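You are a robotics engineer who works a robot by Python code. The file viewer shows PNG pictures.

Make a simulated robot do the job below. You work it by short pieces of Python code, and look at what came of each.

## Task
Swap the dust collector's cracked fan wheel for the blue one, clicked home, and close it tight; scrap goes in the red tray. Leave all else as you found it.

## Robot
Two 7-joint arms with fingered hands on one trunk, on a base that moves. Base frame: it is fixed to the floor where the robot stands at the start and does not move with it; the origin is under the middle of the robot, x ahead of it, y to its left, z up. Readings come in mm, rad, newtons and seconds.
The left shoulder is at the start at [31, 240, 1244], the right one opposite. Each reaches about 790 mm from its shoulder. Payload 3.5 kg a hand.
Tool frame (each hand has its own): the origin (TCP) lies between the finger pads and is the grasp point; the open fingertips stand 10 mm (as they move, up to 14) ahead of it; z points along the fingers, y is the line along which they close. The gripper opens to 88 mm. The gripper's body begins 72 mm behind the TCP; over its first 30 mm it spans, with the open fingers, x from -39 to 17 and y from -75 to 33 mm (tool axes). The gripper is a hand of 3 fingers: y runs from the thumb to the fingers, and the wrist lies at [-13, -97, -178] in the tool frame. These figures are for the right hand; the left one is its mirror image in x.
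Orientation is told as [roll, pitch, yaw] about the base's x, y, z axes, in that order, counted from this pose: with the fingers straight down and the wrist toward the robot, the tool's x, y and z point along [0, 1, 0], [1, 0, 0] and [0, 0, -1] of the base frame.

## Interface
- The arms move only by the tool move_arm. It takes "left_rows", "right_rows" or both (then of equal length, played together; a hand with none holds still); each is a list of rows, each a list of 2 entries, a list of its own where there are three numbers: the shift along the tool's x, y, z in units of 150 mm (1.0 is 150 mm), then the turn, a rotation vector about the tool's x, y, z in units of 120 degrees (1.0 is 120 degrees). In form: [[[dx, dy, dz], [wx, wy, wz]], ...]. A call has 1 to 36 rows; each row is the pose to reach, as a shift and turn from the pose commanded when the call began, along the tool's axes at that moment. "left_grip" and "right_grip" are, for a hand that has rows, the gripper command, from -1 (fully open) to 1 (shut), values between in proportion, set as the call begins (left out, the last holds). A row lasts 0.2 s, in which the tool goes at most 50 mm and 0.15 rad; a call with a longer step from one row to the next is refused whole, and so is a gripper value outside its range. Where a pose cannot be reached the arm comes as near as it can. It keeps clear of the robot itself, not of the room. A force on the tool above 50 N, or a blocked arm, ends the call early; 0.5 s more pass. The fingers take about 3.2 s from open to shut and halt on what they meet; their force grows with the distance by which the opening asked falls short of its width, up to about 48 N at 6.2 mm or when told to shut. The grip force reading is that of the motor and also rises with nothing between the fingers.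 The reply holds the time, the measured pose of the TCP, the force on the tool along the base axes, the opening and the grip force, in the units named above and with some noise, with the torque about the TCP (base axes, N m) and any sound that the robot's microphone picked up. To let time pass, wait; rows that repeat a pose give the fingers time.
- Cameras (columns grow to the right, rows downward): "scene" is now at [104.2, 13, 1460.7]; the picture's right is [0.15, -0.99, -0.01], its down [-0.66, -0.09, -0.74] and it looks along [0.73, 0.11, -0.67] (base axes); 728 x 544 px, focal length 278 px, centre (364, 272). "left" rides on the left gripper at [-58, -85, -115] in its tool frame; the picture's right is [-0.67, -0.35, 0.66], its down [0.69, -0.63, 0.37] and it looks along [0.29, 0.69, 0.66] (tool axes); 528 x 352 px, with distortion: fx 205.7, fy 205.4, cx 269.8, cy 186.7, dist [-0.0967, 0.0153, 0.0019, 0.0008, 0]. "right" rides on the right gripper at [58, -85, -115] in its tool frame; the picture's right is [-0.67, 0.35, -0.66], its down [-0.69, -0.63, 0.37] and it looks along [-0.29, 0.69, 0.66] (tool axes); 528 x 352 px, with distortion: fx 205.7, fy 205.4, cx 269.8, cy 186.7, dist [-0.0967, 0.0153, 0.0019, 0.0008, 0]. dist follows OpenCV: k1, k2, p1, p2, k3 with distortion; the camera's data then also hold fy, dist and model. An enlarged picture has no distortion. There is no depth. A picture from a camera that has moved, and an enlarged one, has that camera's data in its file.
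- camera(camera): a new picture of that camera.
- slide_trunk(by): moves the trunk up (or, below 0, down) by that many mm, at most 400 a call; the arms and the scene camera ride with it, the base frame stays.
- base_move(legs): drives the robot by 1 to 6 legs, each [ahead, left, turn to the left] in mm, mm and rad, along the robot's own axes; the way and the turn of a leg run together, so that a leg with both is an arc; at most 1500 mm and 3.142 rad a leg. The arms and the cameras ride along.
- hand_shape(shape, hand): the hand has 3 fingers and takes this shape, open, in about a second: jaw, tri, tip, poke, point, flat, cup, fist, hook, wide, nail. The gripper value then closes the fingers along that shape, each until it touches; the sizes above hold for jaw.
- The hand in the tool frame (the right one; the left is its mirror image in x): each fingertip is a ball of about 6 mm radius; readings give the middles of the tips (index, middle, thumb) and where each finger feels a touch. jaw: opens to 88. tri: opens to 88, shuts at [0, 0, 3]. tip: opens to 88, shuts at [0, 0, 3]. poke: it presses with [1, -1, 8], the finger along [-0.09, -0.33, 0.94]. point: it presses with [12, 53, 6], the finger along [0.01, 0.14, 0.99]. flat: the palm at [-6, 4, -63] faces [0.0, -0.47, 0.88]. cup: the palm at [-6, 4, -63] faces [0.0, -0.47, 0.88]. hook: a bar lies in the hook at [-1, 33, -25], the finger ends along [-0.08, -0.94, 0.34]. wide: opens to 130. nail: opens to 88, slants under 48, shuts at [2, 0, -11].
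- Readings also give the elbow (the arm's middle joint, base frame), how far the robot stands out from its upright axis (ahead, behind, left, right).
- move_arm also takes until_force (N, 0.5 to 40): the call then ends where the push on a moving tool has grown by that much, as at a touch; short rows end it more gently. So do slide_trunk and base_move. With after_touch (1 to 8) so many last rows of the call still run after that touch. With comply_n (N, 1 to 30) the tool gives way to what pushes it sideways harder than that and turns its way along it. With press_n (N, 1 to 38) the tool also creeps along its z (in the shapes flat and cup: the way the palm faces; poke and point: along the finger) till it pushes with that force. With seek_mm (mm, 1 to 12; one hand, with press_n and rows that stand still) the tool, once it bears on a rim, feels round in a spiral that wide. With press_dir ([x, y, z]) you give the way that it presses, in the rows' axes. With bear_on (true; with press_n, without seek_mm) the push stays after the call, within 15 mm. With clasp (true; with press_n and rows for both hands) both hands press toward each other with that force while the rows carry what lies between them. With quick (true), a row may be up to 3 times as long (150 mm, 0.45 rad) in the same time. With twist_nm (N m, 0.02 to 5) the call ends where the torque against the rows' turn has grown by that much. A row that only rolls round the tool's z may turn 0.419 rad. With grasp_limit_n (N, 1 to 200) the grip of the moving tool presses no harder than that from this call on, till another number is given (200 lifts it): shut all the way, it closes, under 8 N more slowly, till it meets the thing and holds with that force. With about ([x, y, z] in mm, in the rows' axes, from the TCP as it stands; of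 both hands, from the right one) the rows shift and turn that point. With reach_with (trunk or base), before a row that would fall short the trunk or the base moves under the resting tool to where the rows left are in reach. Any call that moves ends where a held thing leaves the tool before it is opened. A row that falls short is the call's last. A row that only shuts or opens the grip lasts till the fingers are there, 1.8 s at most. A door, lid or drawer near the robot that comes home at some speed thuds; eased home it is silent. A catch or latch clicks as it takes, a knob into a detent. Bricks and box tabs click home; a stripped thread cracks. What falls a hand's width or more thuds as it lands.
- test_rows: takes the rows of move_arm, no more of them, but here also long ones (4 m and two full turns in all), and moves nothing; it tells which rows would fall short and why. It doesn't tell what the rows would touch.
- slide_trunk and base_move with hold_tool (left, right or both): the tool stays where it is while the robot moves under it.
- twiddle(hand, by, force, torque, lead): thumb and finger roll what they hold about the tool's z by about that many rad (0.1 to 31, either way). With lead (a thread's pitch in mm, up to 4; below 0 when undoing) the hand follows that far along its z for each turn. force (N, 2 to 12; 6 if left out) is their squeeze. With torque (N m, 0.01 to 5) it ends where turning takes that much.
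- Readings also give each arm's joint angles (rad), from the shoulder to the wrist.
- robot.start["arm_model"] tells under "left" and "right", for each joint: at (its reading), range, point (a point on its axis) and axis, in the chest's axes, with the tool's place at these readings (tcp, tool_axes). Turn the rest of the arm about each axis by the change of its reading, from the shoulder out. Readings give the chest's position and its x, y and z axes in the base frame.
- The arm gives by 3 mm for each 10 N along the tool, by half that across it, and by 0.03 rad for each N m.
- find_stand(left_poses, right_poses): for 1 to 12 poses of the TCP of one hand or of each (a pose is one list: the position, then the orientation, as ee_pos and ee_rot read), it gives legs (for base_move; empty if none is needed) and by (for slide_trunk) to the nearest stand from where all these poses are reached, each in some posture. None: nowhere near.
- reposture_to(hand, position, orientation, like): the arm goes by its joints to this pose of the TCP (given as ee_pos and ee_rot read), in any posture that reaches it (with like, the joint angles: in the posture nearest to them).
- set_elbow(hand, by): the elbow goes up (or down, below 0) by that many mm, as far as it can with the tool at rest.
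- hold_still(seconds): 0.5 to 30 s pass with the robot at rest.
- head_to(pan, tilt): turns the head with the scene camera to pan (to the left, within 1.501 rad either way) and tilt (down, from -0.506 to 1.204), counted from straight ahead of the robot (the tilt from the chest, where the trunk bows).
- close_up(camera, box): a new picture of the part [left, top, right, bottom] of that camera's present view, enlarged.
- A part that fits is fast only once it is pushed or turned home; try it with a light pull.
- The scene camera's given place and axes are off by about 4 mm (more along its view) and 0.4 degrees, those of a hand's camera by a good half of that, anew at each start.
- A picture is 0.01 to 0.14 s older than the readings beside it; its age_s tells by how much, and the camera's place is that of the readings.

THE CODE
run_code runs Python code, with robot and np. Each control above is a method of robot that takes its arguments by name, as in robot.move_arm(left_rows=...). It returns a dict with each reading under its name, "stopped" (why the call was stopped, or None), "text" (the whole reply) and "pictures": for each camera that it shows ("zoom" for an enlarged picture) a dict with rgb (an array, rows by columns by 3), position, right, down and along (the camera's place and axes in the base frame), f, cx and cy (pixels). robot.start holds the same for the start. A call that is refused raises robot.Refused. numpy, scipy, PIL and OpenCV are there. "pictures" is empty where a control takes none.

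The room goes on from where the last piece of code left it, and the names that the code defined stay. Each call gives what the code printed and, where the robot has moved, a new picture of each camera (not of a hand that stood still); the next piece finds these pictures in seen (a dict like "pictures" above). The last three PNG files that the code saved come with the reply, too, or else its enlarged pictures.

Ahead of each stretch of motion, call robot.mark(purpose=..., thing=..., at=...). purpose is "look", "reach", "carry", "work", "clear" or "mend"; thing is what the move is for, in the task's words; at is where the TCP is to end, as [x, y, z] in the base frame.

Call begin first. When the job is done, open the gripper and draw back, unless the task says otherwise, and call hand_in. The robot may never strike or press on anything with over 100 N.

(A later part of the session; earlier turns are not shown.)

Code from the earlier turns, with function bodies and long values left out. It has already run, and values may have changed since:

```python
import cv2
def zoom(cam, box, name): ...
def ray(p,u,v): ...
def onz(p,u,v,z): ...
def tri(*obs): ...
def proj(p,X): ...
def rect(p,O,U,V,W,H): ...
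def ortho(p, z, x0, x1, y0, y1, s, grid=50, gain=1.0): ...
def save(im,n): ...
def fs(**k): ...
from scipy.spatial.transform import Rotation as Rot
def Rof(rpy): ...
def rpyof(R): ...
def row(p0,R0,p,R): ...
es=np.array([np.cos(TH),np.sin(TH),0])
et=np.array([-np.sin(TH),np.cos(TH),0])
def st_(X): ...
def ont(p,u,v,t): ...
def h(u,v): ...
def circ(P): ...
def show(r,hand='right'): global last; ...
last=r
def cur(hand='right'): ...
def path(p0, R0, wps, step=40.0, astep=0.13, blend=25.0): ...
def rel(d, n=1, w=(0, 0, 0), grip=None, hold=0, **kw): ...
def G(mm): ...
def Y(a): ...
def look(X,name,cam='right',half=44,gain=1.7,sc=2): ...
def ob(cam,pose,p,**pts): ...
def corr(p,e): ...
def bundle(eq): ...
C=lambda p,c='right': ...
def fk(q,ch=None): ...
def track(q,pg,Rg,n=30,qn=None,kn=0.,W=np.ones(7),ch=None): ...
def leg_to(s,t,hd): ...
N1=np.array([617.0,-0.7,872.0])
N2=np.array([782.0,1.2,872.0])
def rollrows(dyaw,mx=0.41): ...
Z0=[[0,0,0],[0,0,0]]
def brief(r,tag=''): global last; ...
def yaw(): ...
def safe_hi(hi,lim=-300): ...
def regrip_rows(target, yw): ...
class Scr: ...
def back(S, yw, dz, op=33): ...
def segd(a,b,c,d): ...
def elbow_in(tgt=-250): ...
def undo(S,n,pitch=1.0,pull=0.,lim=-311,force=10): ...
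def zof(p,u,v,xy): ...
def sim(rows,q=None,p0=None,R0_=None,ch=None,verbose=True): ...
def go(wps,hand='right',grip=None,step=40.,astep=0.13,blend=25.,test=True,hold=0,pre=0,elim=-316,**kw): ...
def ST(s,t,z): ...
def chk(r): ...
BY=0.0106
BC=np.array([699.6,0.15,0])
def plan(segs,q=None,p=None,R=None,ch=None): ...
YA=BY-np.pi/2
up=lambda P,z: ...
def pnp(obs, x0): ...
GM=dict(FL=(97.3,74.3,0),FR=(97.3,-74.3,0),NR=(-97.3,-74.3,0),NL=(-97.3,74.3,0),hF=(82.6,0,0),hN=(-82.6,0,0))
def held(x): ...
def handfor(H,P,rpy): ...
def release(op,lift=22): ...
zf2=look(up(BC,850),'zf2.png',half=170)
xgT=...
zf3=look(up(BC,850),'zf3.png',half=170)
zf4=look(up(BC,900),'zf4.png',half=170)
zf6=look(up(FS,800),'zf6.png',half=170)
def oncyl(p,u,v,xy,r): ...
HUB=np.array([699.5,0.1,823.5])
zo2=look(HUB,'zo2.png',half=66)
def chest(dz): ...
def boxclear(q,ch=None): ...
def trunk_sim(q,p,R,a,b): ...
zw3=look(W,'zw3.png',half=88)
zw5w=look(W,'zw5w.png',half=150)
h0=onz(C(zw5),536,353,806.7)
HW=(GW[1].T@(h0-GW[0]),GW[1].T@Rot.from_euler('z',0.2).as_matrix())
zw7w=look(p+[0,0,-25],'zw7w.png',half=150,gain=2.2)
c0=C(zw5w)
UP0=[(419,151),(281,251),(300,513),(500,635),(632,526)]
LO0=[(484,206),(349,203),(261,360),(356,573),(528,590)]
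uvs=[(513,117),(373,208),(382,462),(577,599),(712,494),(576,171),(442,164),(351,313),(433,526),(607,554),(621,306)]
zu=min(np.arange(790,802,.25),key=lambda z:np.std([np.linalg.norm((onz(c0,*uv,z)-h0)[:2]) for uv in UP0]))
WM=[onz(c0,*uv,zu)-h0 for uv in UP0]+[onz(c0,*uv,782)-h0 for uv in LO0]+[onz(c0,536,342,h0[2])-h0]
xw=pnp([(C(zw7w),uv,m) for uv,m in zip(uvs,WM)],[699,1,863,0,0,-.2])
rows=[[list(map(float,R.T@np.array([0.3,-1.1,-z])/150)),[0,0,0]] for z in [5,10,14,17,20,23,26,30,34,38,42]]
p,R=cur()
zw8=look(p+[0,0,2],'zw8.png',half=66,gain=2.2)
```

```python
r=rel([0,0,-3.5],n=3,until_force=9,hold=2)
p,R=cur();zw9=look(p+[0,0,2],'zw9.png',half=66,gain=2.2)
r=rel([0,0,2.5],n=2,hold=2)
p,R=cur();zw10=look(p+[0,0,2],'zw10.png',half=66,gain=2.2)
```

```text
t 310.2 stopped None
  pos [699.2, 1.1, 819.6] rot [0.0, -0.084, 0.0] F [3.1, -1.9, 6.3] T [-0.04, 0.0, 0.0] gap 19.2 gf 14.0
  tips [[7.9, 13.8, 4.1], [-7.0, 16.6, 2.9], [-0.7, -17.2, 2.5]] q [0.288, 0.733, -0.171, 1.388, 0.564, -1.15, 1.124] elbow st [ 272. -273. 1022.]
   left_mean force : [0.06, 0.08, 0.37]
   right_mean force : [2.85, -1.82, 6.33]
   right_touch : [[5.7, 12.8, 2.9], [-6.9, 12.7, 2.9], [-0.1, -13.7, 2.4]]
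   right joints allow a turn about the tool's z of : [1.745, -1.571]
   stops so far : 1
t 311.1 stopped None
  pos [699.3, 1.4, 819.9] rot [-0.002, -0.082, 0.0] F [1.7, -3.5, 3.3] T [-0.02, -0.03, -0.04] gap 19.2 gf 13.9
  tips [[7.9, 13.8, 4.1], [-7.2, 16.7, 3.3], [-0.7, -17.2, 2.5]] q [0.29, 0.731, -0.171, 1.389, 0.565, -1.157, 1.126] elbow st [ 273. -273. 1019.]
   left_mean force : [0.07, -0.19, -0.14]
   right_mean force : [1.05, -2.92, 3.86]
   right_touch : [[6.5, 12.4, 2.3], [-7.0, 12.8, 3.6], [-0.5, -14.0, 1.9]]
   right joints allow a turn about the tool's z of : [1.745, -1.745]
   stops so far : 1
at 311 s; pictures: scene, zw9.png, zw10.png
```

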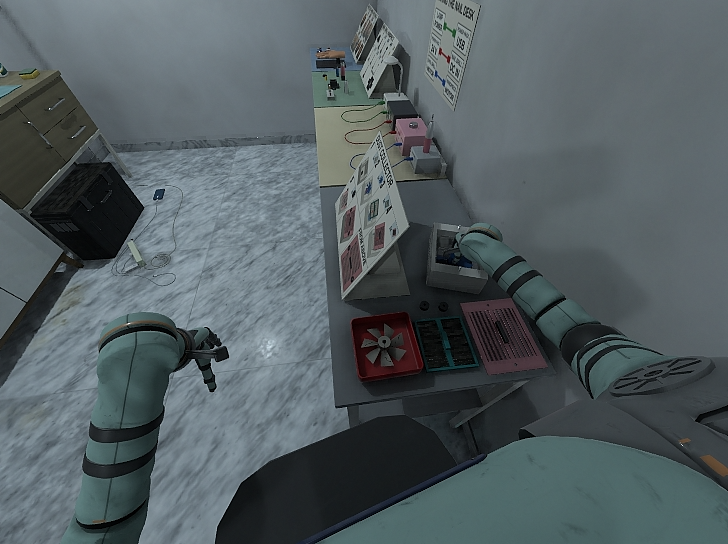

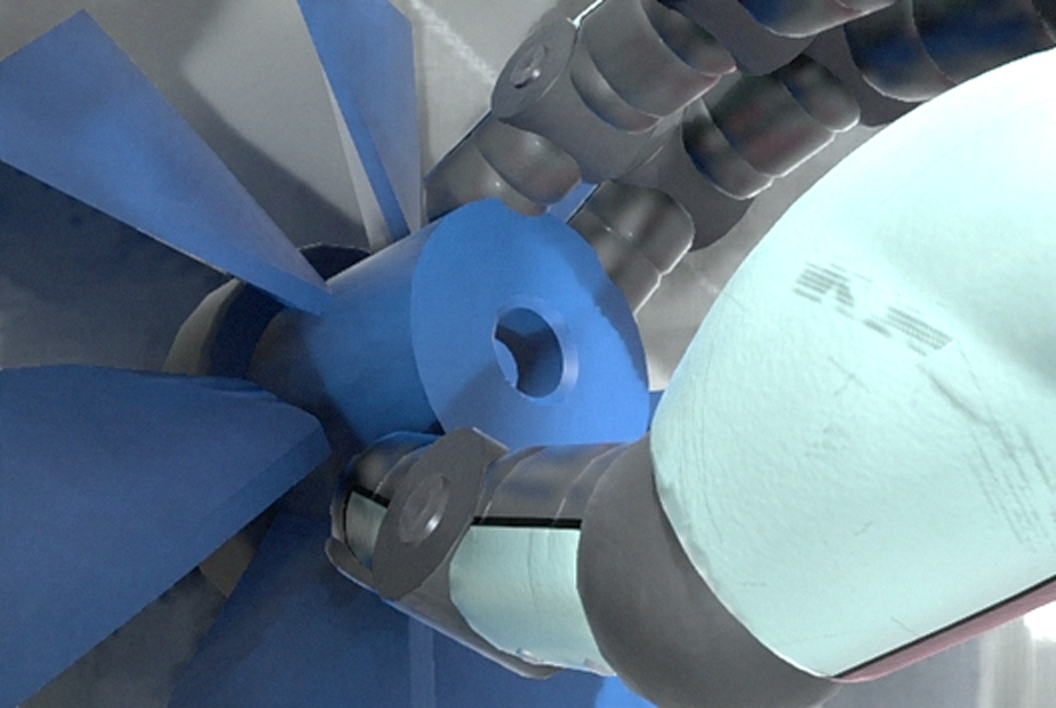

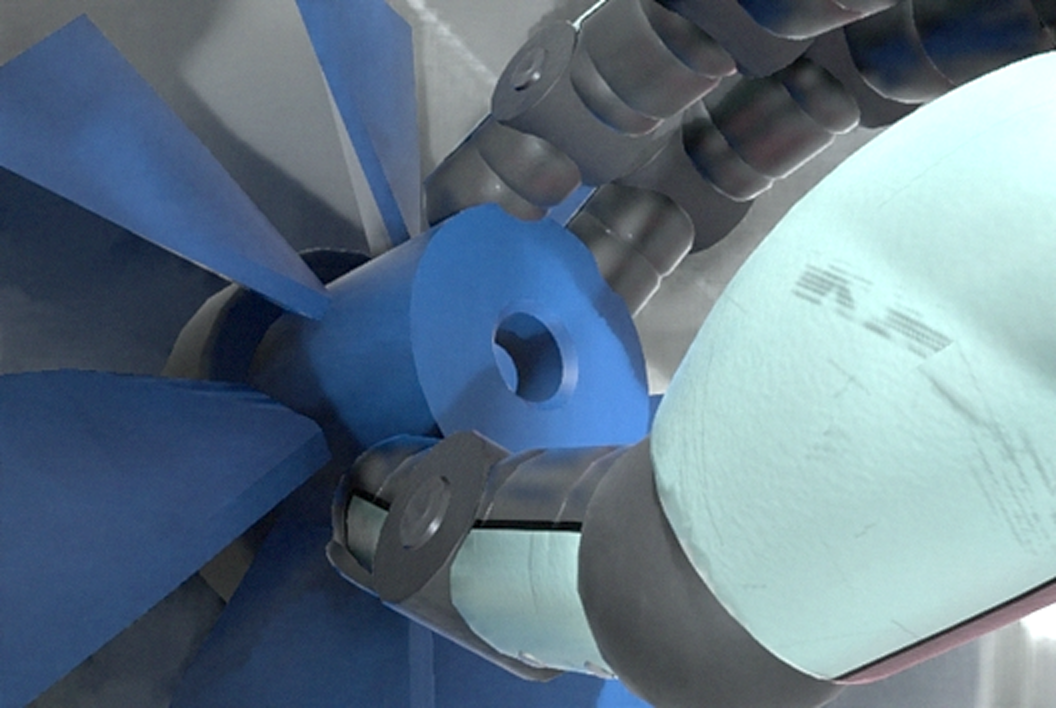

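```python
print('hub top',zof(C(zw10),536,352,HUB),'old',zof(C(zo2),517,345,HUB))
for pic,hc,se in [(zw10,(536,352),(517,376)),(zo2,(517,345),(503,364))]:
    t_=zof(C(pic),*hc,HUB);o=C(pic)['position'];u=(t_-o)[:2];u/=np.linalg.norm(u);print('depth',t_[2]-zof(C(pic),*se,t_[:2]+3.2*u)[2])
r=rel([0,0,4.0],n=6,until_force=5.5,hold=2)
p,R=cur();zw11=look(p+[0,0,2],'zw11.png',half=66,gain=2.2)
```

```text
hub top [699.805   0.562 822.253] old [700.007   0.838 822.649]
depth 6.528709285558648
depth 6.266836265824509
t 312.9 stopped None
  pos [701.1, 0.9, 820.7] rot [0.001, -0.079, 0.001] F [0.1, -2.7, -4.8] T [-0.01, 0.0, 0.0] gap 19.2 gf 14.0
  tips [[7.9, 13.8, 4.1], [-7.2, 16.7, 3.3], [-0.7, -17.2, 2.5]] q [0.288, 0.735, -0.169, 1.396, 0.571, -1.162, 1.126] elbow st [ 271. -273. 1018.]
   left_mean force : [-0.19, -0.18, 0.27]
   right_mean force : [-0.63, -1.92, -4.23]
   right_touch : [[5.6, 10.6, 3.0], [-7.2, 13.4, 3.0], [0.1, -13.9, 3.1]]
   right joints allow a turn about the tool's z of : [1.745, -1.745]
   stops so far : 1
at 313 s; pictures: scene, zw11.png
```

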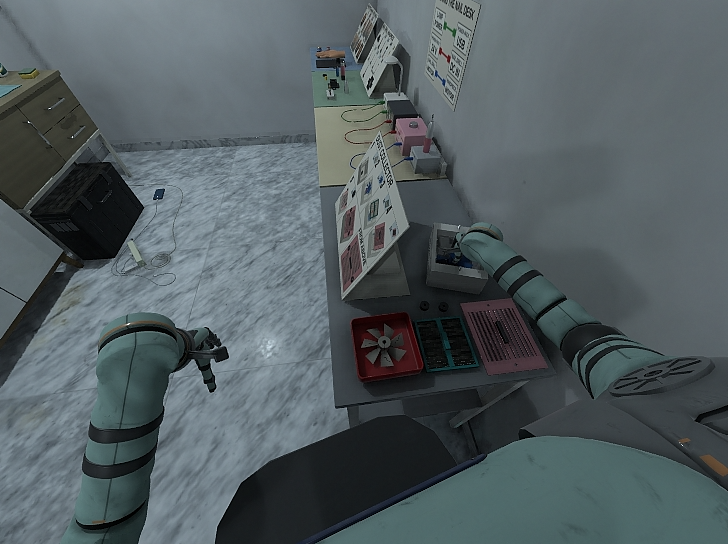

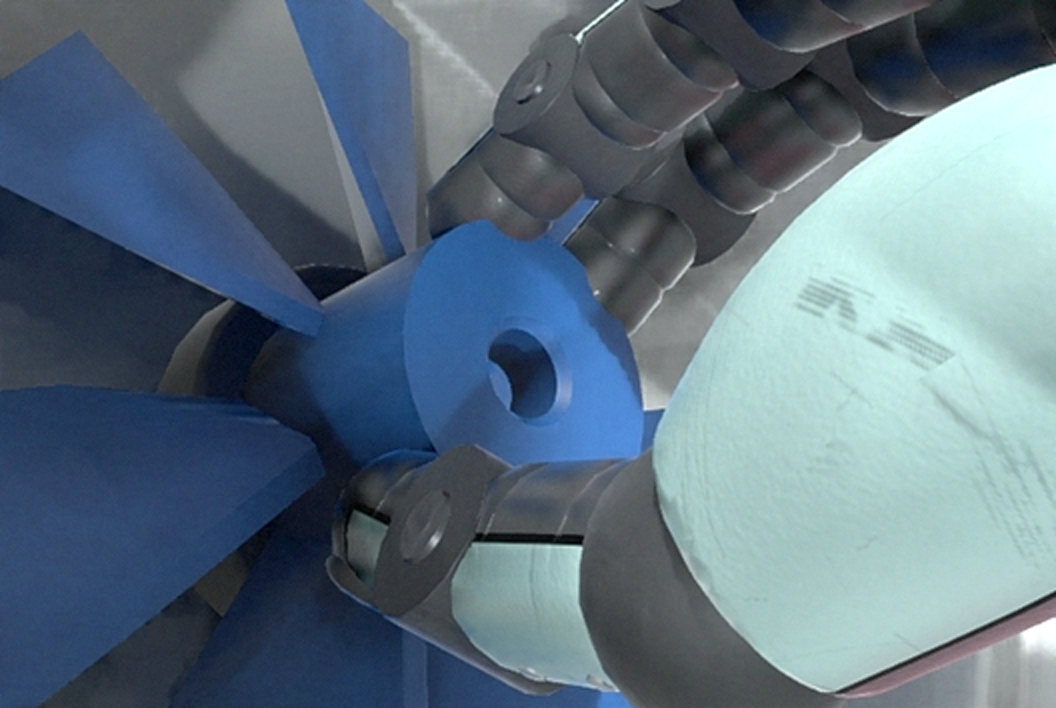

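```python
robot.mark(purpose='clear',thing='blue fan wheel',at=[699.5,0,895])
brief(robot.move_arm(right_rows=[Z0],right_grip=G(44)))
c=C(zf6)
print([onz(c,*uv,790.5) for uv in [(128,394),(475,88),(598,700)]])
FM=dict(FL=(66.3,63.8,0),FR=(66.3,-63.8,0),NL=(-66.3,63.8,0),iFL=(60.3,57.8,0),iNL=(-60.3,57.8,0),bFL=(60.3,6,0),bFR=(60.3,-6,0))
xfT=pnp([(c,(128,394),FM['FL']),(c,(475,88),FM['FR']),(c,(598,700),FM['NL']),(c,(181,386),FM['iFL']),(c,(586,667),FM['iNL']),(c,(353,225),FM['bFL']),(c,(380,201),FM['bFR'])],[435,17,790,0,0,.34]);print(xfT)
chk(go([(up(HUB,860),Rof([0,-0.05,-0.05])),(up(HUB,895)-[15,0,0],Y(-0.3))],step=35))
zw12=look(HUB,'zw12.png',half=110,gain=2.2)
robot.mark(purpose='reach',thing='filter handle',at=[435,17,800])
chk(show(robot.hand_shape(shape='jaw',hand='right')))
FP=xfT[:3]+1.0*es;YF=xfT[5]-np.pi/2
chk(go([(ST(530,-190,897),Y(-0.8)),(ST(440,-150,875),Y(YF)),(up(FP,822),Y(YF))],grip=G(28),blend=18,astep=0.145))
zf7=look(up(FP,800),'zf7.png',half=170)
```

```text
t 315.1 [699.2, 1.3, 820.5] rot [0.001, -0.079, 0.001] F [-0.5, -0.5, 0.2] Tz -0.01 gap 43.1 el -273  {'right_mean force': [0.1, -0.89, -0.44]}
[array([477.044,  98.288, 790.5  ]), array([517.115, -21.678, 790.5  ]), array([349.22 ,  53.813, 790.5  ])]
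res [-0.1 -0.4 -0.6 -0.1 -2.5  2.8  0.4  0.4  2.4 -2.9 -0.8  1.5  1.  -1.5]
[434.859  16.41  791.112  -0.015   0.052   0.322]
sim: min elbow t -277 wrist t -207 placard 145 elbow z 1018 |q6| -1.76 q4 1.43 q2 0.67 end [ 0.355  0.672 -0.019  1.57   0.703 -1.759  1.48 ] [ 288. -258. 1018.]
t 316.5 stopped None
  pos [685.1, 1.3, 897.3] rot [-0.001, -0.009, -0.3] F [0.0, 0.8, 0.1] T [0.03, -0.02, 0.01] gap 43.6 gf 0.0
  tips [[6.7, 28.0, 4.2], [-7.3, 28.3, 3.7], [-0.8, -28.6, 2.1]] q [0.351, 0.66, -0.003, 1.59, 0.691, -1.777, 1.478] elbow st [ 286. -257. 1017.]
   right joints allow a turn about the tool's z of : [1.745, -2.269]
   stops so far : 1
t 317.4 stopped None
  pos [685.3, 1.8, 897.5] rot [-0.002, -0.007, -0.307] F [0.1, 0.1, 0.4] T [0.03, 0.0, -0.02] gap 82.3 gf 0.1
  tips [[4.5, 49.4, 2.9], [-9.5, 49.6, 4.2], [-0.1, -49.4, 1.0]] q [0.354, 0.656, -0.002, 1.587, 0.691, -1.784, 1.484] elbow st [ 287. -253. 1017.]
   stops so far : 1
sim: min elbow t -246 wrist t -167 placard 113 elbow z 934 |q6| -2.62 q4 1.64 q2 -0.14 end [-0.028 -0.116  0.021  1.992  0.177 -2.5    2.473] [129. -75. 934.]
t 320.4 stopped None
  pos [436.3, 15.2, 821.7] rot [-0.003, -0.004, -1.249] F [0.0, 0.8, -0.9] T [0.03, 0.01, -0.02] gap 27.2 gf 0.0
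  tips [[5.0, 20.1, 3.6], [-8.7, 19.8, 3.3], [0.2, -20.4, 3.9]] q [-0.03, -0.021, -0.037, 1.995, 0.389, -2.653, 2.667] elbow st [ 135. -101.  933.]
   right joints allow a turn about the tool's z of : [0.175, -2.618]
   stops so far : 1
at 320 s; pictures: scene, right, zw12.png, zf7.png
```

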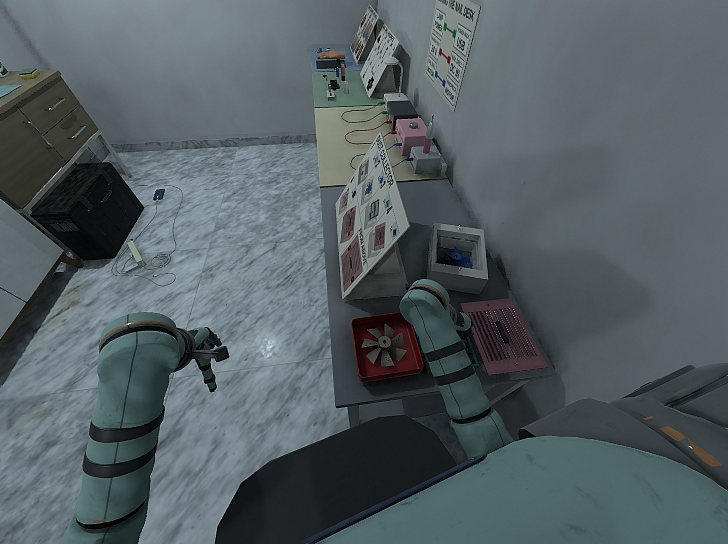

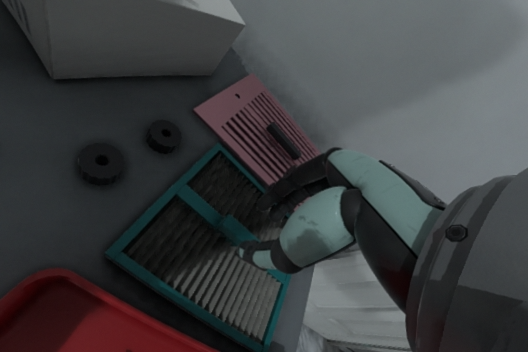

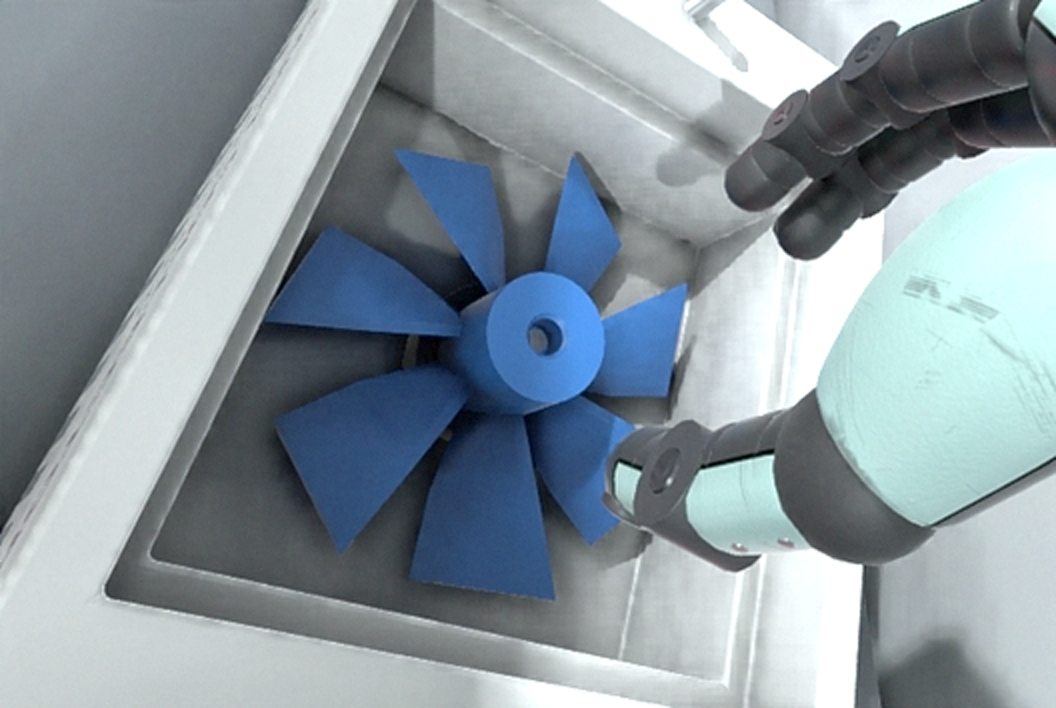

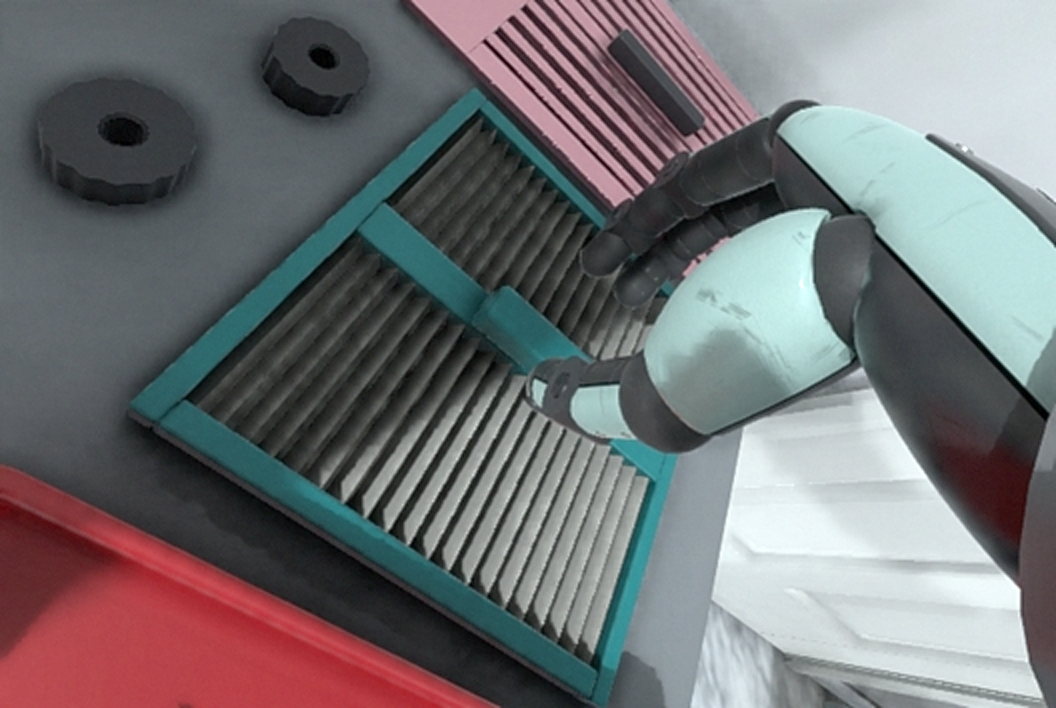

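```python
c=C(zf7)
uv7=dict(FL=(132,402),FR=(478,87),NL=(606,698),iFL=(185,396),iNL=(594,666),bFL=(358,229),bFR=(385,204),iFR=(480,107))
P7={k:onz(c,*v,791) for k,v in uv7.items()}
cen=(P7['FR']+P7['NL'])/2;a1=np.arctan2(*(P7['FL']-P7['NL'])[[1,0]]);a2=np.arctan2(*(P7['FL']-P7['FR'])[[1,0]])-np.pi/2;print(cen,a1,a2)
FM={k:Rot.from_euler('z',-(a1+a2)/2).apply(v-cen) for k,v in P7.items()};print(FM)
YF=(a1+a2)/2-np.pi/2
chk(go([(up(cen+1.0*es,800.5),Y(YF))],step=12))
show(robot.move_arm(right_rows=[Z0,Z0],right_grip=1,grasp_limit_n=12))
assert last['right_finger_gap']>4
robot.mark(purpose='carry',thing='filter',at=[700.5,0.5,851])
chk(go([(up(cen,850),Y(YF)),(ST(440,-160,900),Y(YF)),(ST(520,-200,909),Y(-1.32)),([700.5,0.5,908],Y(YA)),([700.5,0.5,893],Y(YA))],step=32,blend=10))
zf8=look(up(BC,880),'zf8.png',half=185)
```

```text
[433.204  16.667 791.   ] 0.33089099759457624 0.3156085594464415
{'FL': array([66.866, 63.292,  0.   ]), 'FR': array([ 65.906, -62.277,   0.   ]), 'NL': array([-65.906,  62.277,   0.   ]), 'iFL': array([60.903, 57.897,  0.   ]), 'iNL': array([-58.941,  57.935,   0.   ]), 'bFL': array([60.385,  6.615,  0.   ]), 'bFR': array([60.073, -4.23 ,  0.   ]), 'iFR': array([ 60.742, -56.193,   0.   ])}
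sim: min elbow t -112 wrist t -34 placard 170 elbow z 932 |q6| -2.63 q4 1.93 q2 -0.01 end [-0.042  0.02  -0.075  1.932  0.387 -2.576  2.695] [ 132. -112.  932.]
t 321.3 stopped None
  pos [434.6, 18.0, 799.6] rot [0.005, 0.001, -1.25] F [0.1, -0.4, 0.3] T [-0.01, 0.0, 0.03] gap 27.2 gf 0.1
  tips [[5.0, 20.1, 3.6], [-8.7, 19.8, 3.3], [0.2, -20.4, 3.9]] q [-0.054, -0.012, -0.059, 1.944, 0.319, -2.529, 2.637] elbow st [ 126. -105.  931.]
   right joints allow a turn about the tool's z of : [0.175, -6.283]
   stops so far : 1
t 322.9 stopped None
  pos [434.5, 18.0, 800.1] rot [0.005, 0.003, -1.25] F [-0.9, 0.0, -0.6] T [-0.02, -0.02, -0.03] gap 5.1 gf 12.1
  tips [[5.6, 8.0, 3.9], [-9.2, 11.2, 3.0], [0.1, -10.2, 3.0]] q [-0.054, -0.012, -0.059, 1.946, 0.319, -2.531, 2.637] elbow st [ 126. -105.  931.]
   left_mean force : [0.02, 0.29, -0.15]
   right_mean force : [-0.05, -0.19, 0.21]
   right_touch : [[5.3, 5.1, 4.3], [-10.2, 5.8, 3.1], [0.0, -7.0, 3.4]]
   right joints allow a turn about the tool's z of : [0.175, -6.283]
   stops so far : 1
sim: min elbow t -132 wrist t -139 placard 82 elbow z 932 |q6| -2.83 q4 0.83 q2 -0.11 end [ 0.85   0.375  0.295  0.829  0.377 -2.359  2.641] [ 392. -132. 1066.]
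t 326.2 stopped None
  pos [699.4, 0.6, 890.9] rot [-0.008, 0.0, -1.555] F [1.2, -0.4, -1.0] T [-0.02, 0.03, -0.04] gap 3.9 gf 11.4
  tips [[5.6, 8.0, 3.9], [-9.2, 11.2, 3.0], [0.1, -10.2, 3.0]] q [0.843, 0.316, 0.414, 0.885, 0.237, -2.349, 2.566] elbow st [ 389. -120. 1058.]
   right_touch : [[4.8, 4.8, 4.0], [-8.4, 6.6, 3.2], [-0.3, -7.2, 3.3]]
   right joints allow a turn about the tool's z of : [0.349, -3.316]
   stops so far : 1
at 326 s; pictures: scene, right, zf8.png
```

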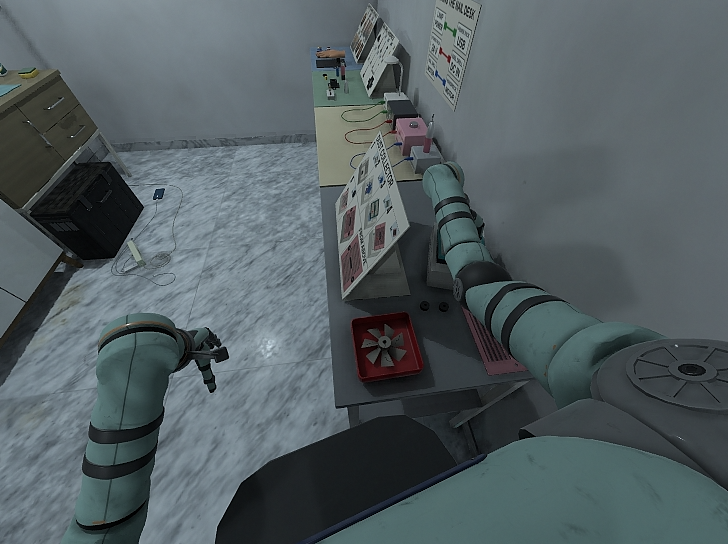

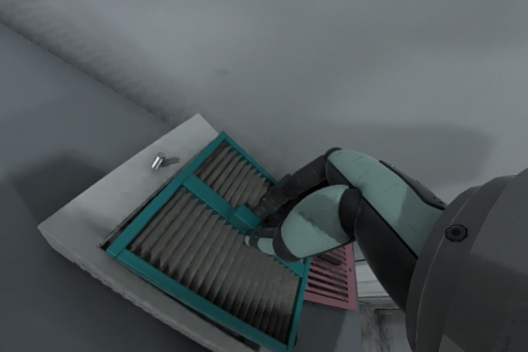

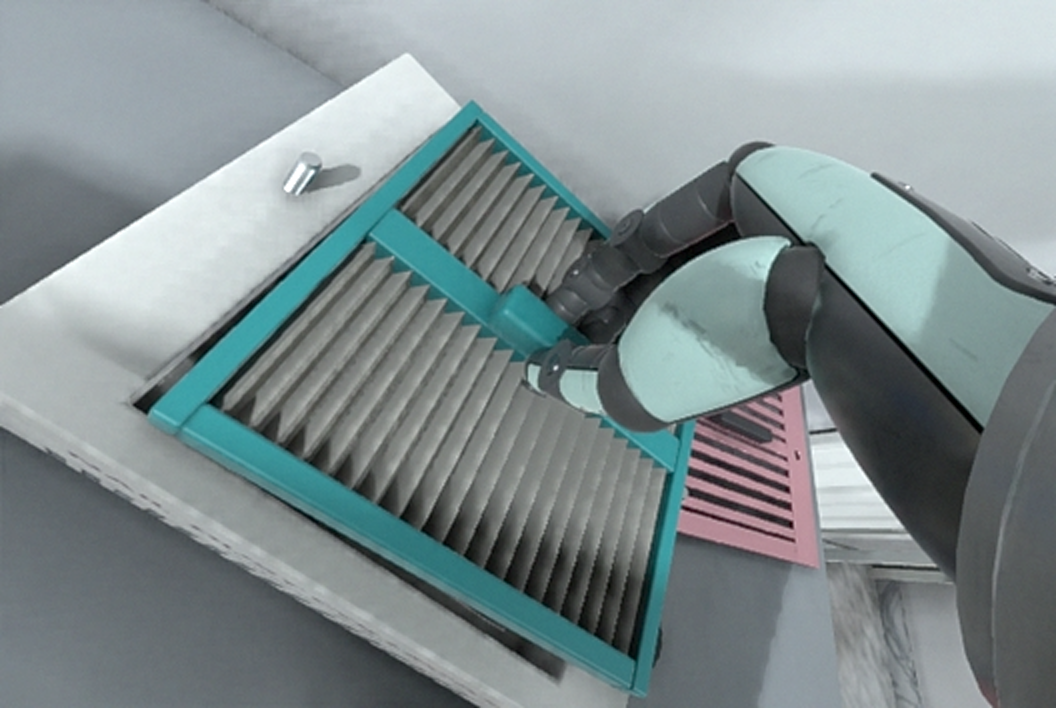

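```python
c=C(zf8)
uv8=dict(FL=(150,412),FR=(473,101),NL=(646,687),iFL=(206,404),iNL=(636,660),bFL=(369,234),bFR=(393,208),iFR=(476,120))
xf=pnp([(c,uv8[k],FM[k]) for k in uv8],[700,0,881,0,0,0]);print('now',xf)
print('pocket',onz(c,130,404,855.9),onz(c,559,683,855.9),'stud',onz(c,311,158,872))
print('before',onz(C(zf2),124,384,855.9),onz(C(zf2),488,58,855.9))
uv3=dict(iFL=(141,387),iNL=(593,699),bFL=(324,210),bFR=(354,182),iFR=(450,90),FR=(447,69))
print('seated',pnp([(C(zf3),uv3[k],FM[k]) for k in uv3],[700,0,841,0,0,0]))
uv2=dict(iFL=(180,386),iNL=(591,659),bFL=(356,218),bFR=(381,195),iFR=(476,104))
print('seated',pnp([(C(zf2),uv2[k],FM[k]) for k in uv2],[700,0,841,0,0,0]))
```

```text
res [ 0.4 -0.3 -1.  -0.9  2.   2.4  0.2 -0.2 -2.4 -1.9  0.2  0.   0.5  1.8
 -0.4 -1.2]
now [697.22    2.47  881.528   0.048   0.033   0.059]
pocket [765.195  66.688 855.9  ] [630.617  65.613 855.9  ] stud [781.783   2.619 872.   ]
before [766.412  66.767 855.9  ] [768.728 -59.402 855.9  ]
res [-1.5 -0.7  0.1 -0.4  2.5 -0.3  0.4  2.6 -0.7 -0.7 -0.5 -0.5]
seated [700.248   1.542 843.093   0.022  -0.005   0.015]
res [ 1.1 -1.1 -0.2  1.  -1.1  1.9  0.7  0.5 -1.1 -2.4]
seated [700.085   1.619 843.469   0.03   -0.025   0.017]
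at 326 s; pictures: none, as the robot has not moved
```

```python
def orthoL(p,x,hx,hy,s=5):
    R=Rot.from_euler('xyz',x[3:]).as_matrix()
    yy,xx=np.meshgrid(hy-np.arange(int(2*hy*s))/s,hx-np.arange(int(2*hx*s))/s)
    Xw=np.stack([xx,yy,0*xx],-1).reshape(-1,3)@R.T+x[:3]
    q=proj(p,Xw).reshape(*xx.shape,2).astype(np.float32)
    return cv2.remap(p['rgb'],q[...,0],q[...,1],cv2.INTER_CUBIC)
def frame(im,hx,hy,s,rects):
    im=im.copy()
    for a,b in rects: cv2.rectangle(im,(int(round((hy-b)*s)),int(round((hx-a)*s))),(int(round((hy+b)*s)),int(round((hx+a)*s))),(255,0,0),1)
    return im
rc=[(66.3,63),(60.2,57.2),(60.2,5.5)]
FM2=dict(FL=(66.3,63,0),FR=(66.3,-63,0),NL=(-66.3,63,0),iFL=(60.2,57.2,0),iNL=(-60.2,57.2,0),bFL=(60.2,5.5,0),bFR=(60.2,-5.5,0),iFR=(60.2,-57.2,0))
xa=pnp([(C(zf7),uv7[k],FM2[k]) for k in uv7],[433,16,791,0,0,.32]);print(xa)
xb=pnp([(C(zf8),uv8[k],FM2[k]) for k in uv8],[700,0,881,0,0,0]);print(xb)
save(np.hstack([frame(orthoL(C(zf7),np.r_[cen+0.7*et,0,0,(a1+a2)/2],75,72),75,72,5,rc),frame(orthoL(C(zf8),xb,75,72),75,72,5,rc)]),'o1.png')
save(np.hstack([frame(orthoL(C(zf3),np.r_[699.8,1.2,842,0,0,BY],75,72),75,72,5,rc),frame(orthoL(C(zf8),np.r_[699,1.2,855.9,0,0,BY],75,72),75,72,5,[(68,65)])]),'o2.png')
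```

```text
res [ 0.9  0.8 -1.4 -1.1 -2.4  3.3  1.7 -0.5  1.9 -2.1 -1.1 -0.1 -1.6 -1.2
  1.   0.3]
[433.63   16.709 790.28   -0.031   0.035   0.32 ]
res [ 1.2  0.4 -2.2 -1.8  0.1  5.9  1.7 -0.8 -0.9 -4.2 -1.  -0.1 -1.2  0.8
  0.7 -0.8]
[697.654   2.329 880.887   0.021   0.066   0.055]
at 326 s; pictures: o1.png, o2.png
```

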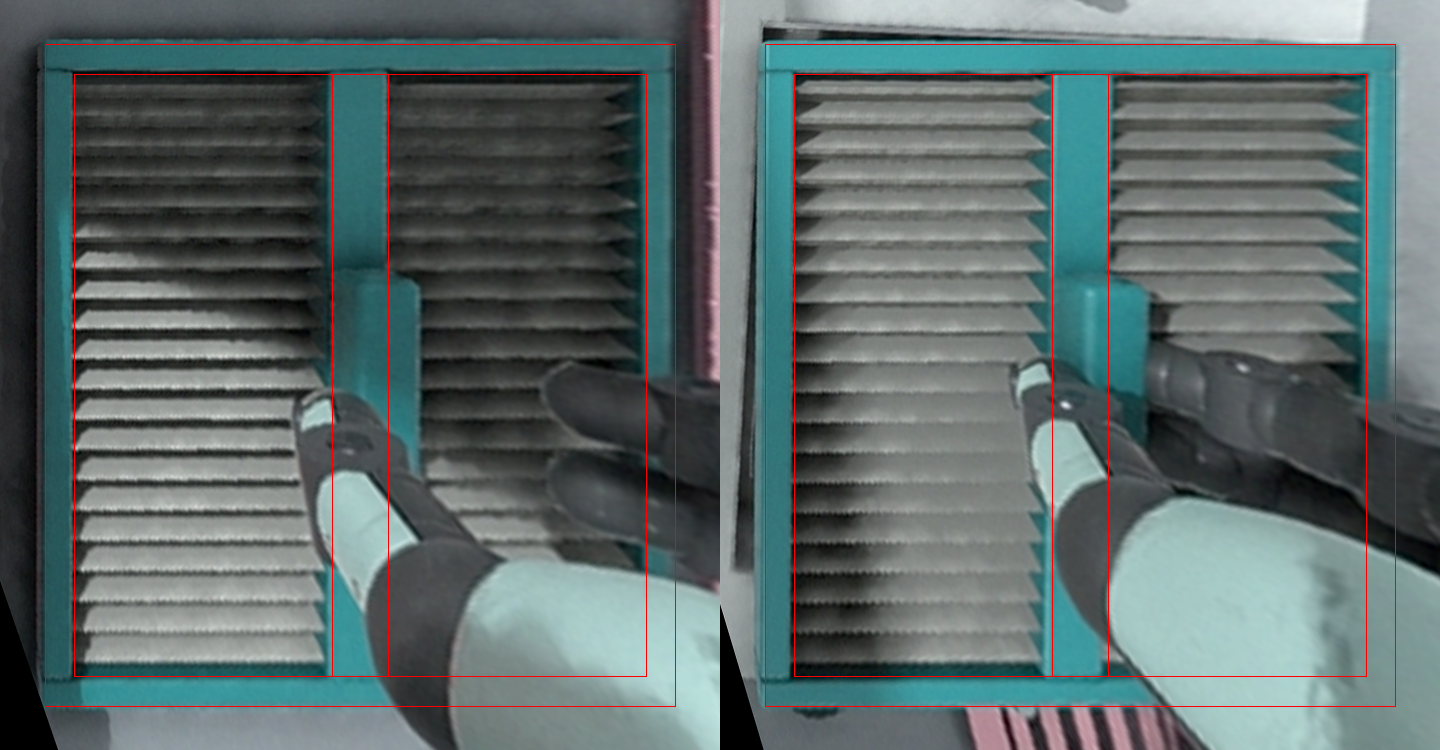

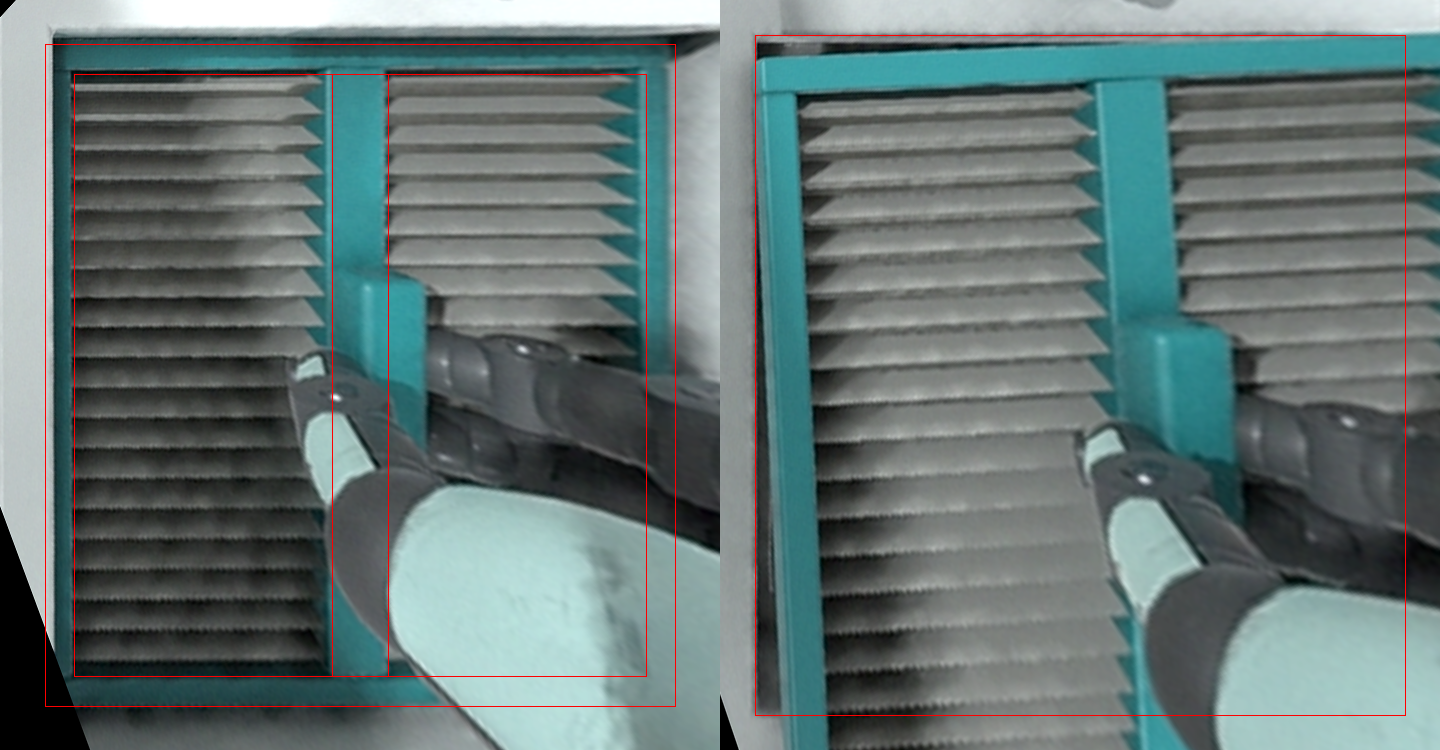

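```python
def teal(im):
    im=im.astype(np.float32);return np.clip((im[...,1]+im[...,2]-2*im[...,0])/(im.sum(-1)+1)/0.4,0,1)
xT=np.r_[cen+0.9*et,0,0,(a1+a2)/2]
def align(pic,x0,T,mask,feat,hx,hy,s):
    pf=dict(pic);pf['rgb']=feat(pic['rgb']);x=np.array(x0,float);sc=np.array([1,1,1,.01,.01,.01])
    for sg in (5,2):
        Tb=cv2.GaussianBlur(T,(0,0),sg)
        f=lambda x:(cv2.GaussianBlur(orthoL(pf,x,hx,hy,s),(0,0),sg)-Tb)[mask]
        for it in range(8):
            r=f(x);J=np.stack([(f(x+sc*e*.3)-f(x-sc*e*.3))/.6 for e in np.eye(6)],1);w=1/np.sqrt(1+(r/.15)**2)
            x=x-sc*np.linalg.lstsq(J*w[:,None],r*w,rcond=None)[0]
    print('rms',np.sqrt((r**2).mean()));return x
pf=dict(C(zf7));pf['rgb']=teal(pf['rgb']);TF_=orthoL(pf,xT,75,72,4)
yy,xx=np.meshgrid(72-np.arange(576)/4,75-np.arange(600)/4)
MF=~((xx<24)&(yy<20))
xf=align(C(zf8),xb,TF_,MF,teal,75,72,4);print('now',xf)
print('lifted before',align(C(zf4),[700,1,891.5,0,0,0],TF_,MF&(xx>-55),teal,75,72,4))
print('seated',align(C(zf2),[700,1,842,0,0,0],TF_,MF&(xx<63.5)&(yy<59.5),teal,75,72,4))
```

```text
rms 0.08857776
now [697.182   2.855 881.281   0.043   0.043   0.053]
rms 0.10818284
lifted before [698.823   2.031 892.735   0.031  -0.023   0.015]
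rms 0.06812683
seated [700.299   1.817 842.377   0.015   0.002   0.016]
at 326 s; pictures: none, as the robot has not moved
```

```python
HF=held(xf)
chk(go([handfor(HF,[699.7,1.6,869.5],[0.01,0,0.014])],step=10))
def objnow(H):
    p,R=cur();return np.r_[p+R@H[0],Rot.from_matrix(R@H[1]).as_euler('xyz')]
zf9=look(up(BC,868),'zf9.png',half=185)
xf=align(C(zf9),objnow(HF),TF_,MF,teal,75,72,4);print('pred',objnow(HF),'now',xf);print(proj(C(zf9),[N2+[0,1.5,0],N1+[0,1.5,0]]))
```

```text
sim: min elbow t -121 wrist t -136 placard 89 elbow z 1059 |q6| -2.31 q4 0.81 q2 0.32 end [ 0.846  0.324  0.372  0.813  0.2   -2.276  2.625] [ 392. -121. 1059.]
t 327.8 stopped None
  pos [701.4, -0.7, 878.4] rot [0.044, -0.031, -1.591] F [0.6, 0.4, -0.8] T [0.0, -0.03, 0.0] gap 3.9 gf 12.0
  tips [[5.6, 8.0, 3.9], [-9.2, 11.2, 3.0], [0.1, -10.2, 3.0]] q [0.834, 0.318, 0.377, 0.843, 0.195, -2.283, 2.62] elbow st [ 387. -120. 1059.]
   right_touch : [[4.9, 4.8, 4.3], [-9.3, 5.8, 2.6], [-0.5, -7.1, 2.2]]
   right joints allow a turn about the tool's z of : [0.349, -3.491]
   stops so far : 1
rms 0.095012
pred [699.762   1.321 868.615   0.01   -0.008   0.017] now [701.946   1.018 868.968  -0.001  -0.002   0.02 ]
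[[311.574 155.894]
 [716.774 483.187]]
at 328 s; pictures: scene, right, zf9.png
```

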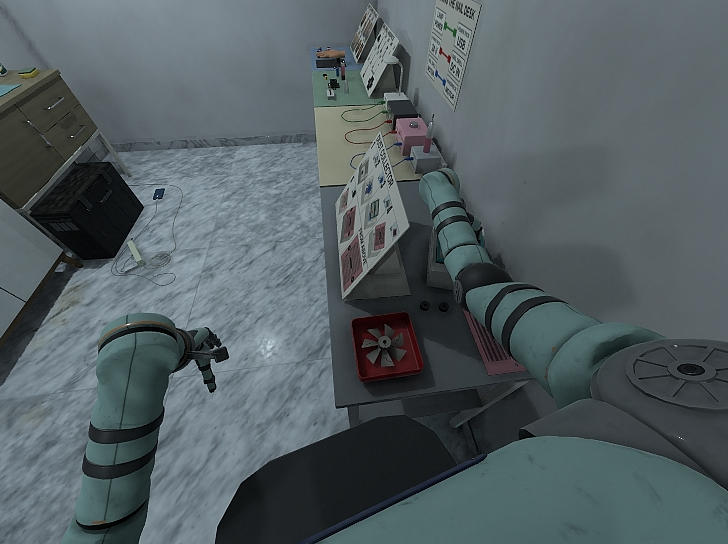

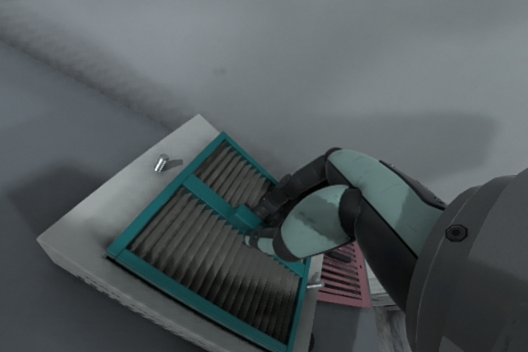

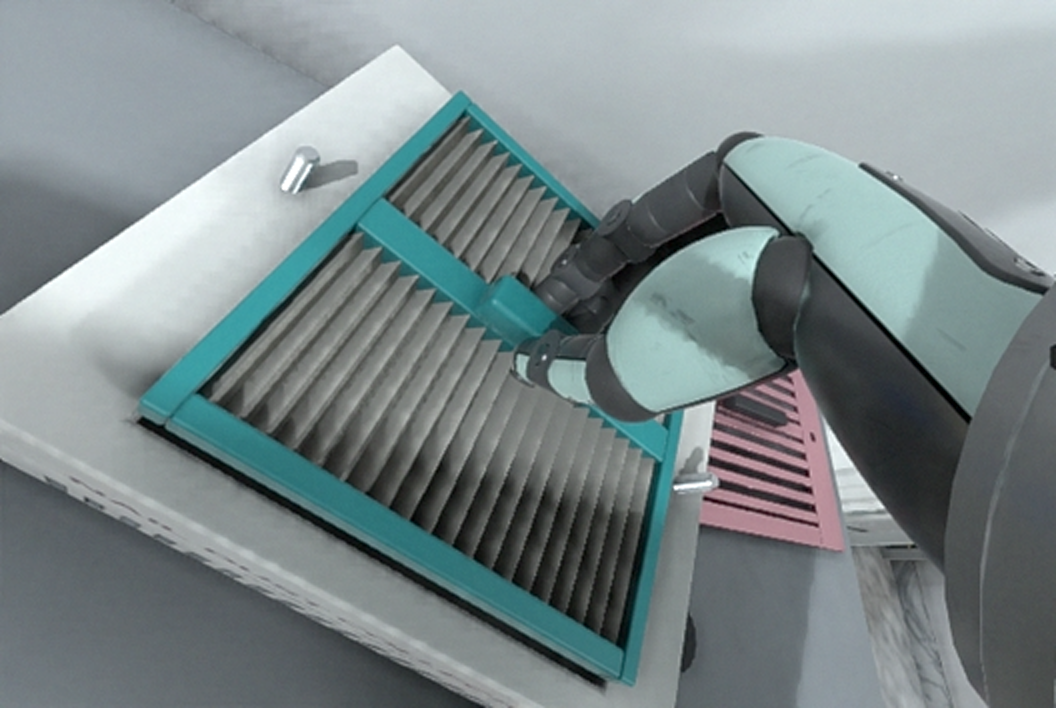

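```python
c=C(zf9);print(onz(c,309,152,872),onz(c,716,483,872),onz(c,134,421,855.9),onz(c,605,691,855.9))
p,R=cur();print('cam from reading',p+R@np.array([58,-85,-115]),zf9['position'])
def down(dxy,zs,**kw):
    p,R=cur()
    return show(robot.move_arm(right_rows=[[list(map(float,R.T@np.array([dxy[0],dxy[1],-z])/150)),[0,0,0]] for z in zs],**kw))
down([-1.0,0.3],[1,3,5,7,10,14,18,22,25,27,29,31],until_force=2.5)
print(objnow(HF))
zf10=look(up(BC,850),'zf10.png',half=185)
```

```text
[783.35    2.096 872.   ] [617.375   0.928 872.   ] [766.835  66.235 855.9  ] [632.068  64.961 855.9  ]
cam from reading [756.065  86.813 993.149] [757.2  88.4 994.3]
t 330.9 stopped stopped in row 12 (right hand): the force on the tool changed by as much as was asked; the commanded pose now lies on the row's line, as far along as the tool got
  pos [700.5, 0.3, 851.7] rot [0.044, -0.033, -1.591] F [0.3, -0.2, 0.7] T [0.03, 0.03, 0.03] gap 4.6 gf 12.3
  tips [[5.6, 8.0, 3.9], [-9.2, 11.2, 3.0], [0.9, -10.7, 2.9]] q [0.838, 0.332, 0.333, 0.73, 0.175, -2.162, 2.621] elbow st [ 387. -123. 1059.]
   right_touch : [[5.4, 4.3, 4.9], [-8.4, 6.1, 2.8], [1.1, -7.1, 2.1]]
   right joints allow a turn about the tool's z of : [0.175, -3.316]
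   stops so far : 1
   stopped in row 12 (right hand) : the force on the tool changed by as much as was asked; the commanded pose now lies on the row's line, as far along as the tool got
[698.861   2.302 841.911   0.008  -0.008   0.017]
at 331 s; pictures: scene, right, zf10.png
```

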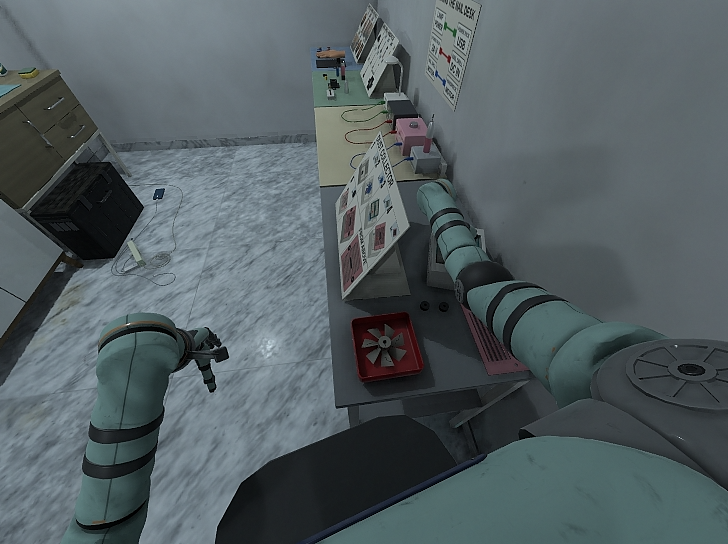

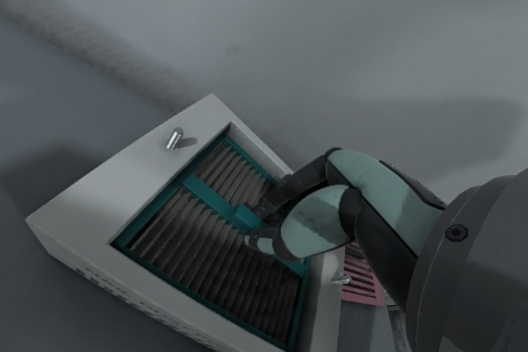

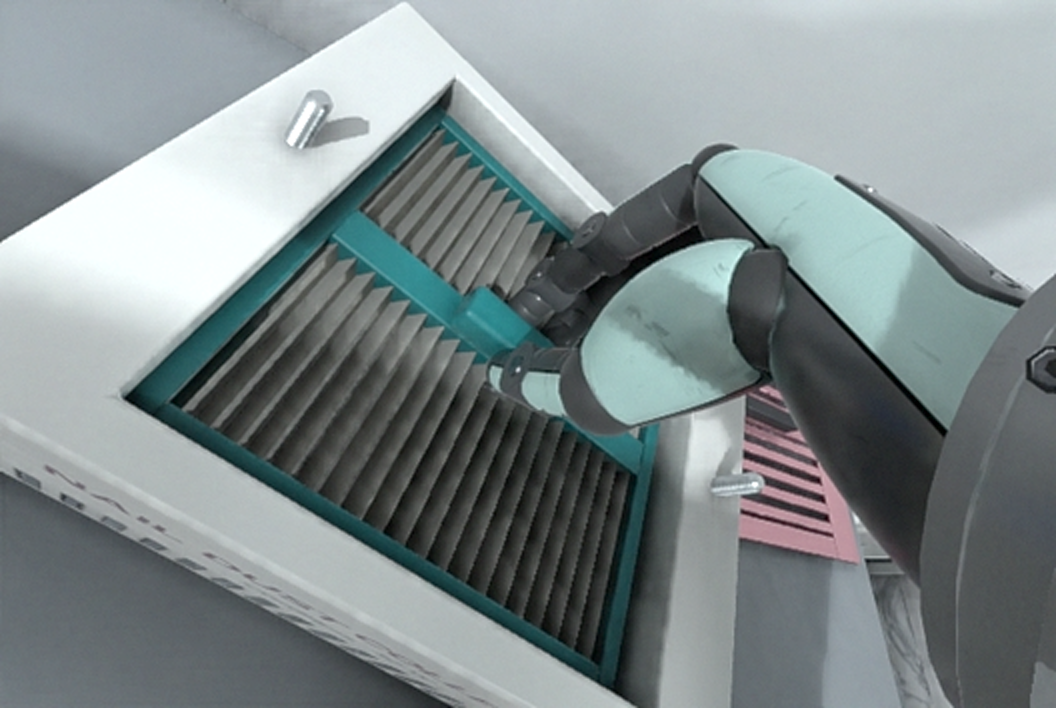

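```python
robot.mark(purpose='clear',thing='filter',at=[700,0,874])
release(26)
zf11=look(up(BC,850),'zf11.png',half=170)
xf=align(C(zf11),[700,1,842,0,0,0],TF_,MF&(xx<63.5)&(yy<59.5),teal,75,72,4);print('filter',xf)
assert xf[2]<844 and abs(xf[3])<0.04 and abs(xf[4])<0.03
GP=xgT[:3]+1.0*es-1.0*et;YG=xgT[5]-np.pi/2
robot.mark(purpose='reach',thing='grille handle',at=list(up(GP,794)))
chk(go([([690,-5,897],Y(YA)),(ST(480,-278,895),Y(-1.3)),(up(GP,850),Y(YG)),(up(GP,814),Y(YG))],blend=15))
zg9=look(up(GP,790),'zg9.png',half=220)
Rg=Rot.from_euler('z',xgT[5]).as_matrix();print(proj(C(zg9),[xgT[:3]+Rg@np.array(GM[k]) for k in GM]))
zs6=look(up(BC,850),'zs6.png',cam='scene',half=61,gain=1.6,sc=1)
```

```text
t 332.8 [700.0, 0.1, 873.5] rot [0.042, -0.034, -1.598] F [0.5, 0.6, 1.1] Tz -0.01 gap 27.2 el -121  {}
rms 0.0807139
filter [700.563   2.388 842.404   0.018   0.003   0.017]
sim: min elbow t -176 wrist t -186 placard 92 elbow z 936 |q6| -2.57 q4 0.95 q2 0.13 end [-0.098  0.189  0.29   1.954  0.378 -2.25   2.203] [ 129. -176.  939.]
t 335.4 stopped None
  pos [493.2, -123.2, 813.3] rot [0.003, -0.003, -1.232] F [-0.1, -0.5, -0.3] T [0.02, 0.03, -0.01] gap 26.6 gf 0.1
  tips [[4.6, 18.5, 3.5], [-9.5, 18.4, 2.6], [0.9, -19.8, 2.9]] q [-0.103, 0.188, 0.29, 1.962, 0.375, -2.248, 2.199] elbow st [ 125. -176.  937.]
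   right joints allow a turn about the tool's z of : [2.094, -2.094]
   stops so far : 1
[[ 57.408 404.373]
 [459.611 152.36 ]
 [710.94  413.426]
 [639.494 754.222]
 [367.603 263.882]
 [664.964 522.287]]
at 335 s; pictures: scene, right, zf11.png, zg9.png, zs6.png
```

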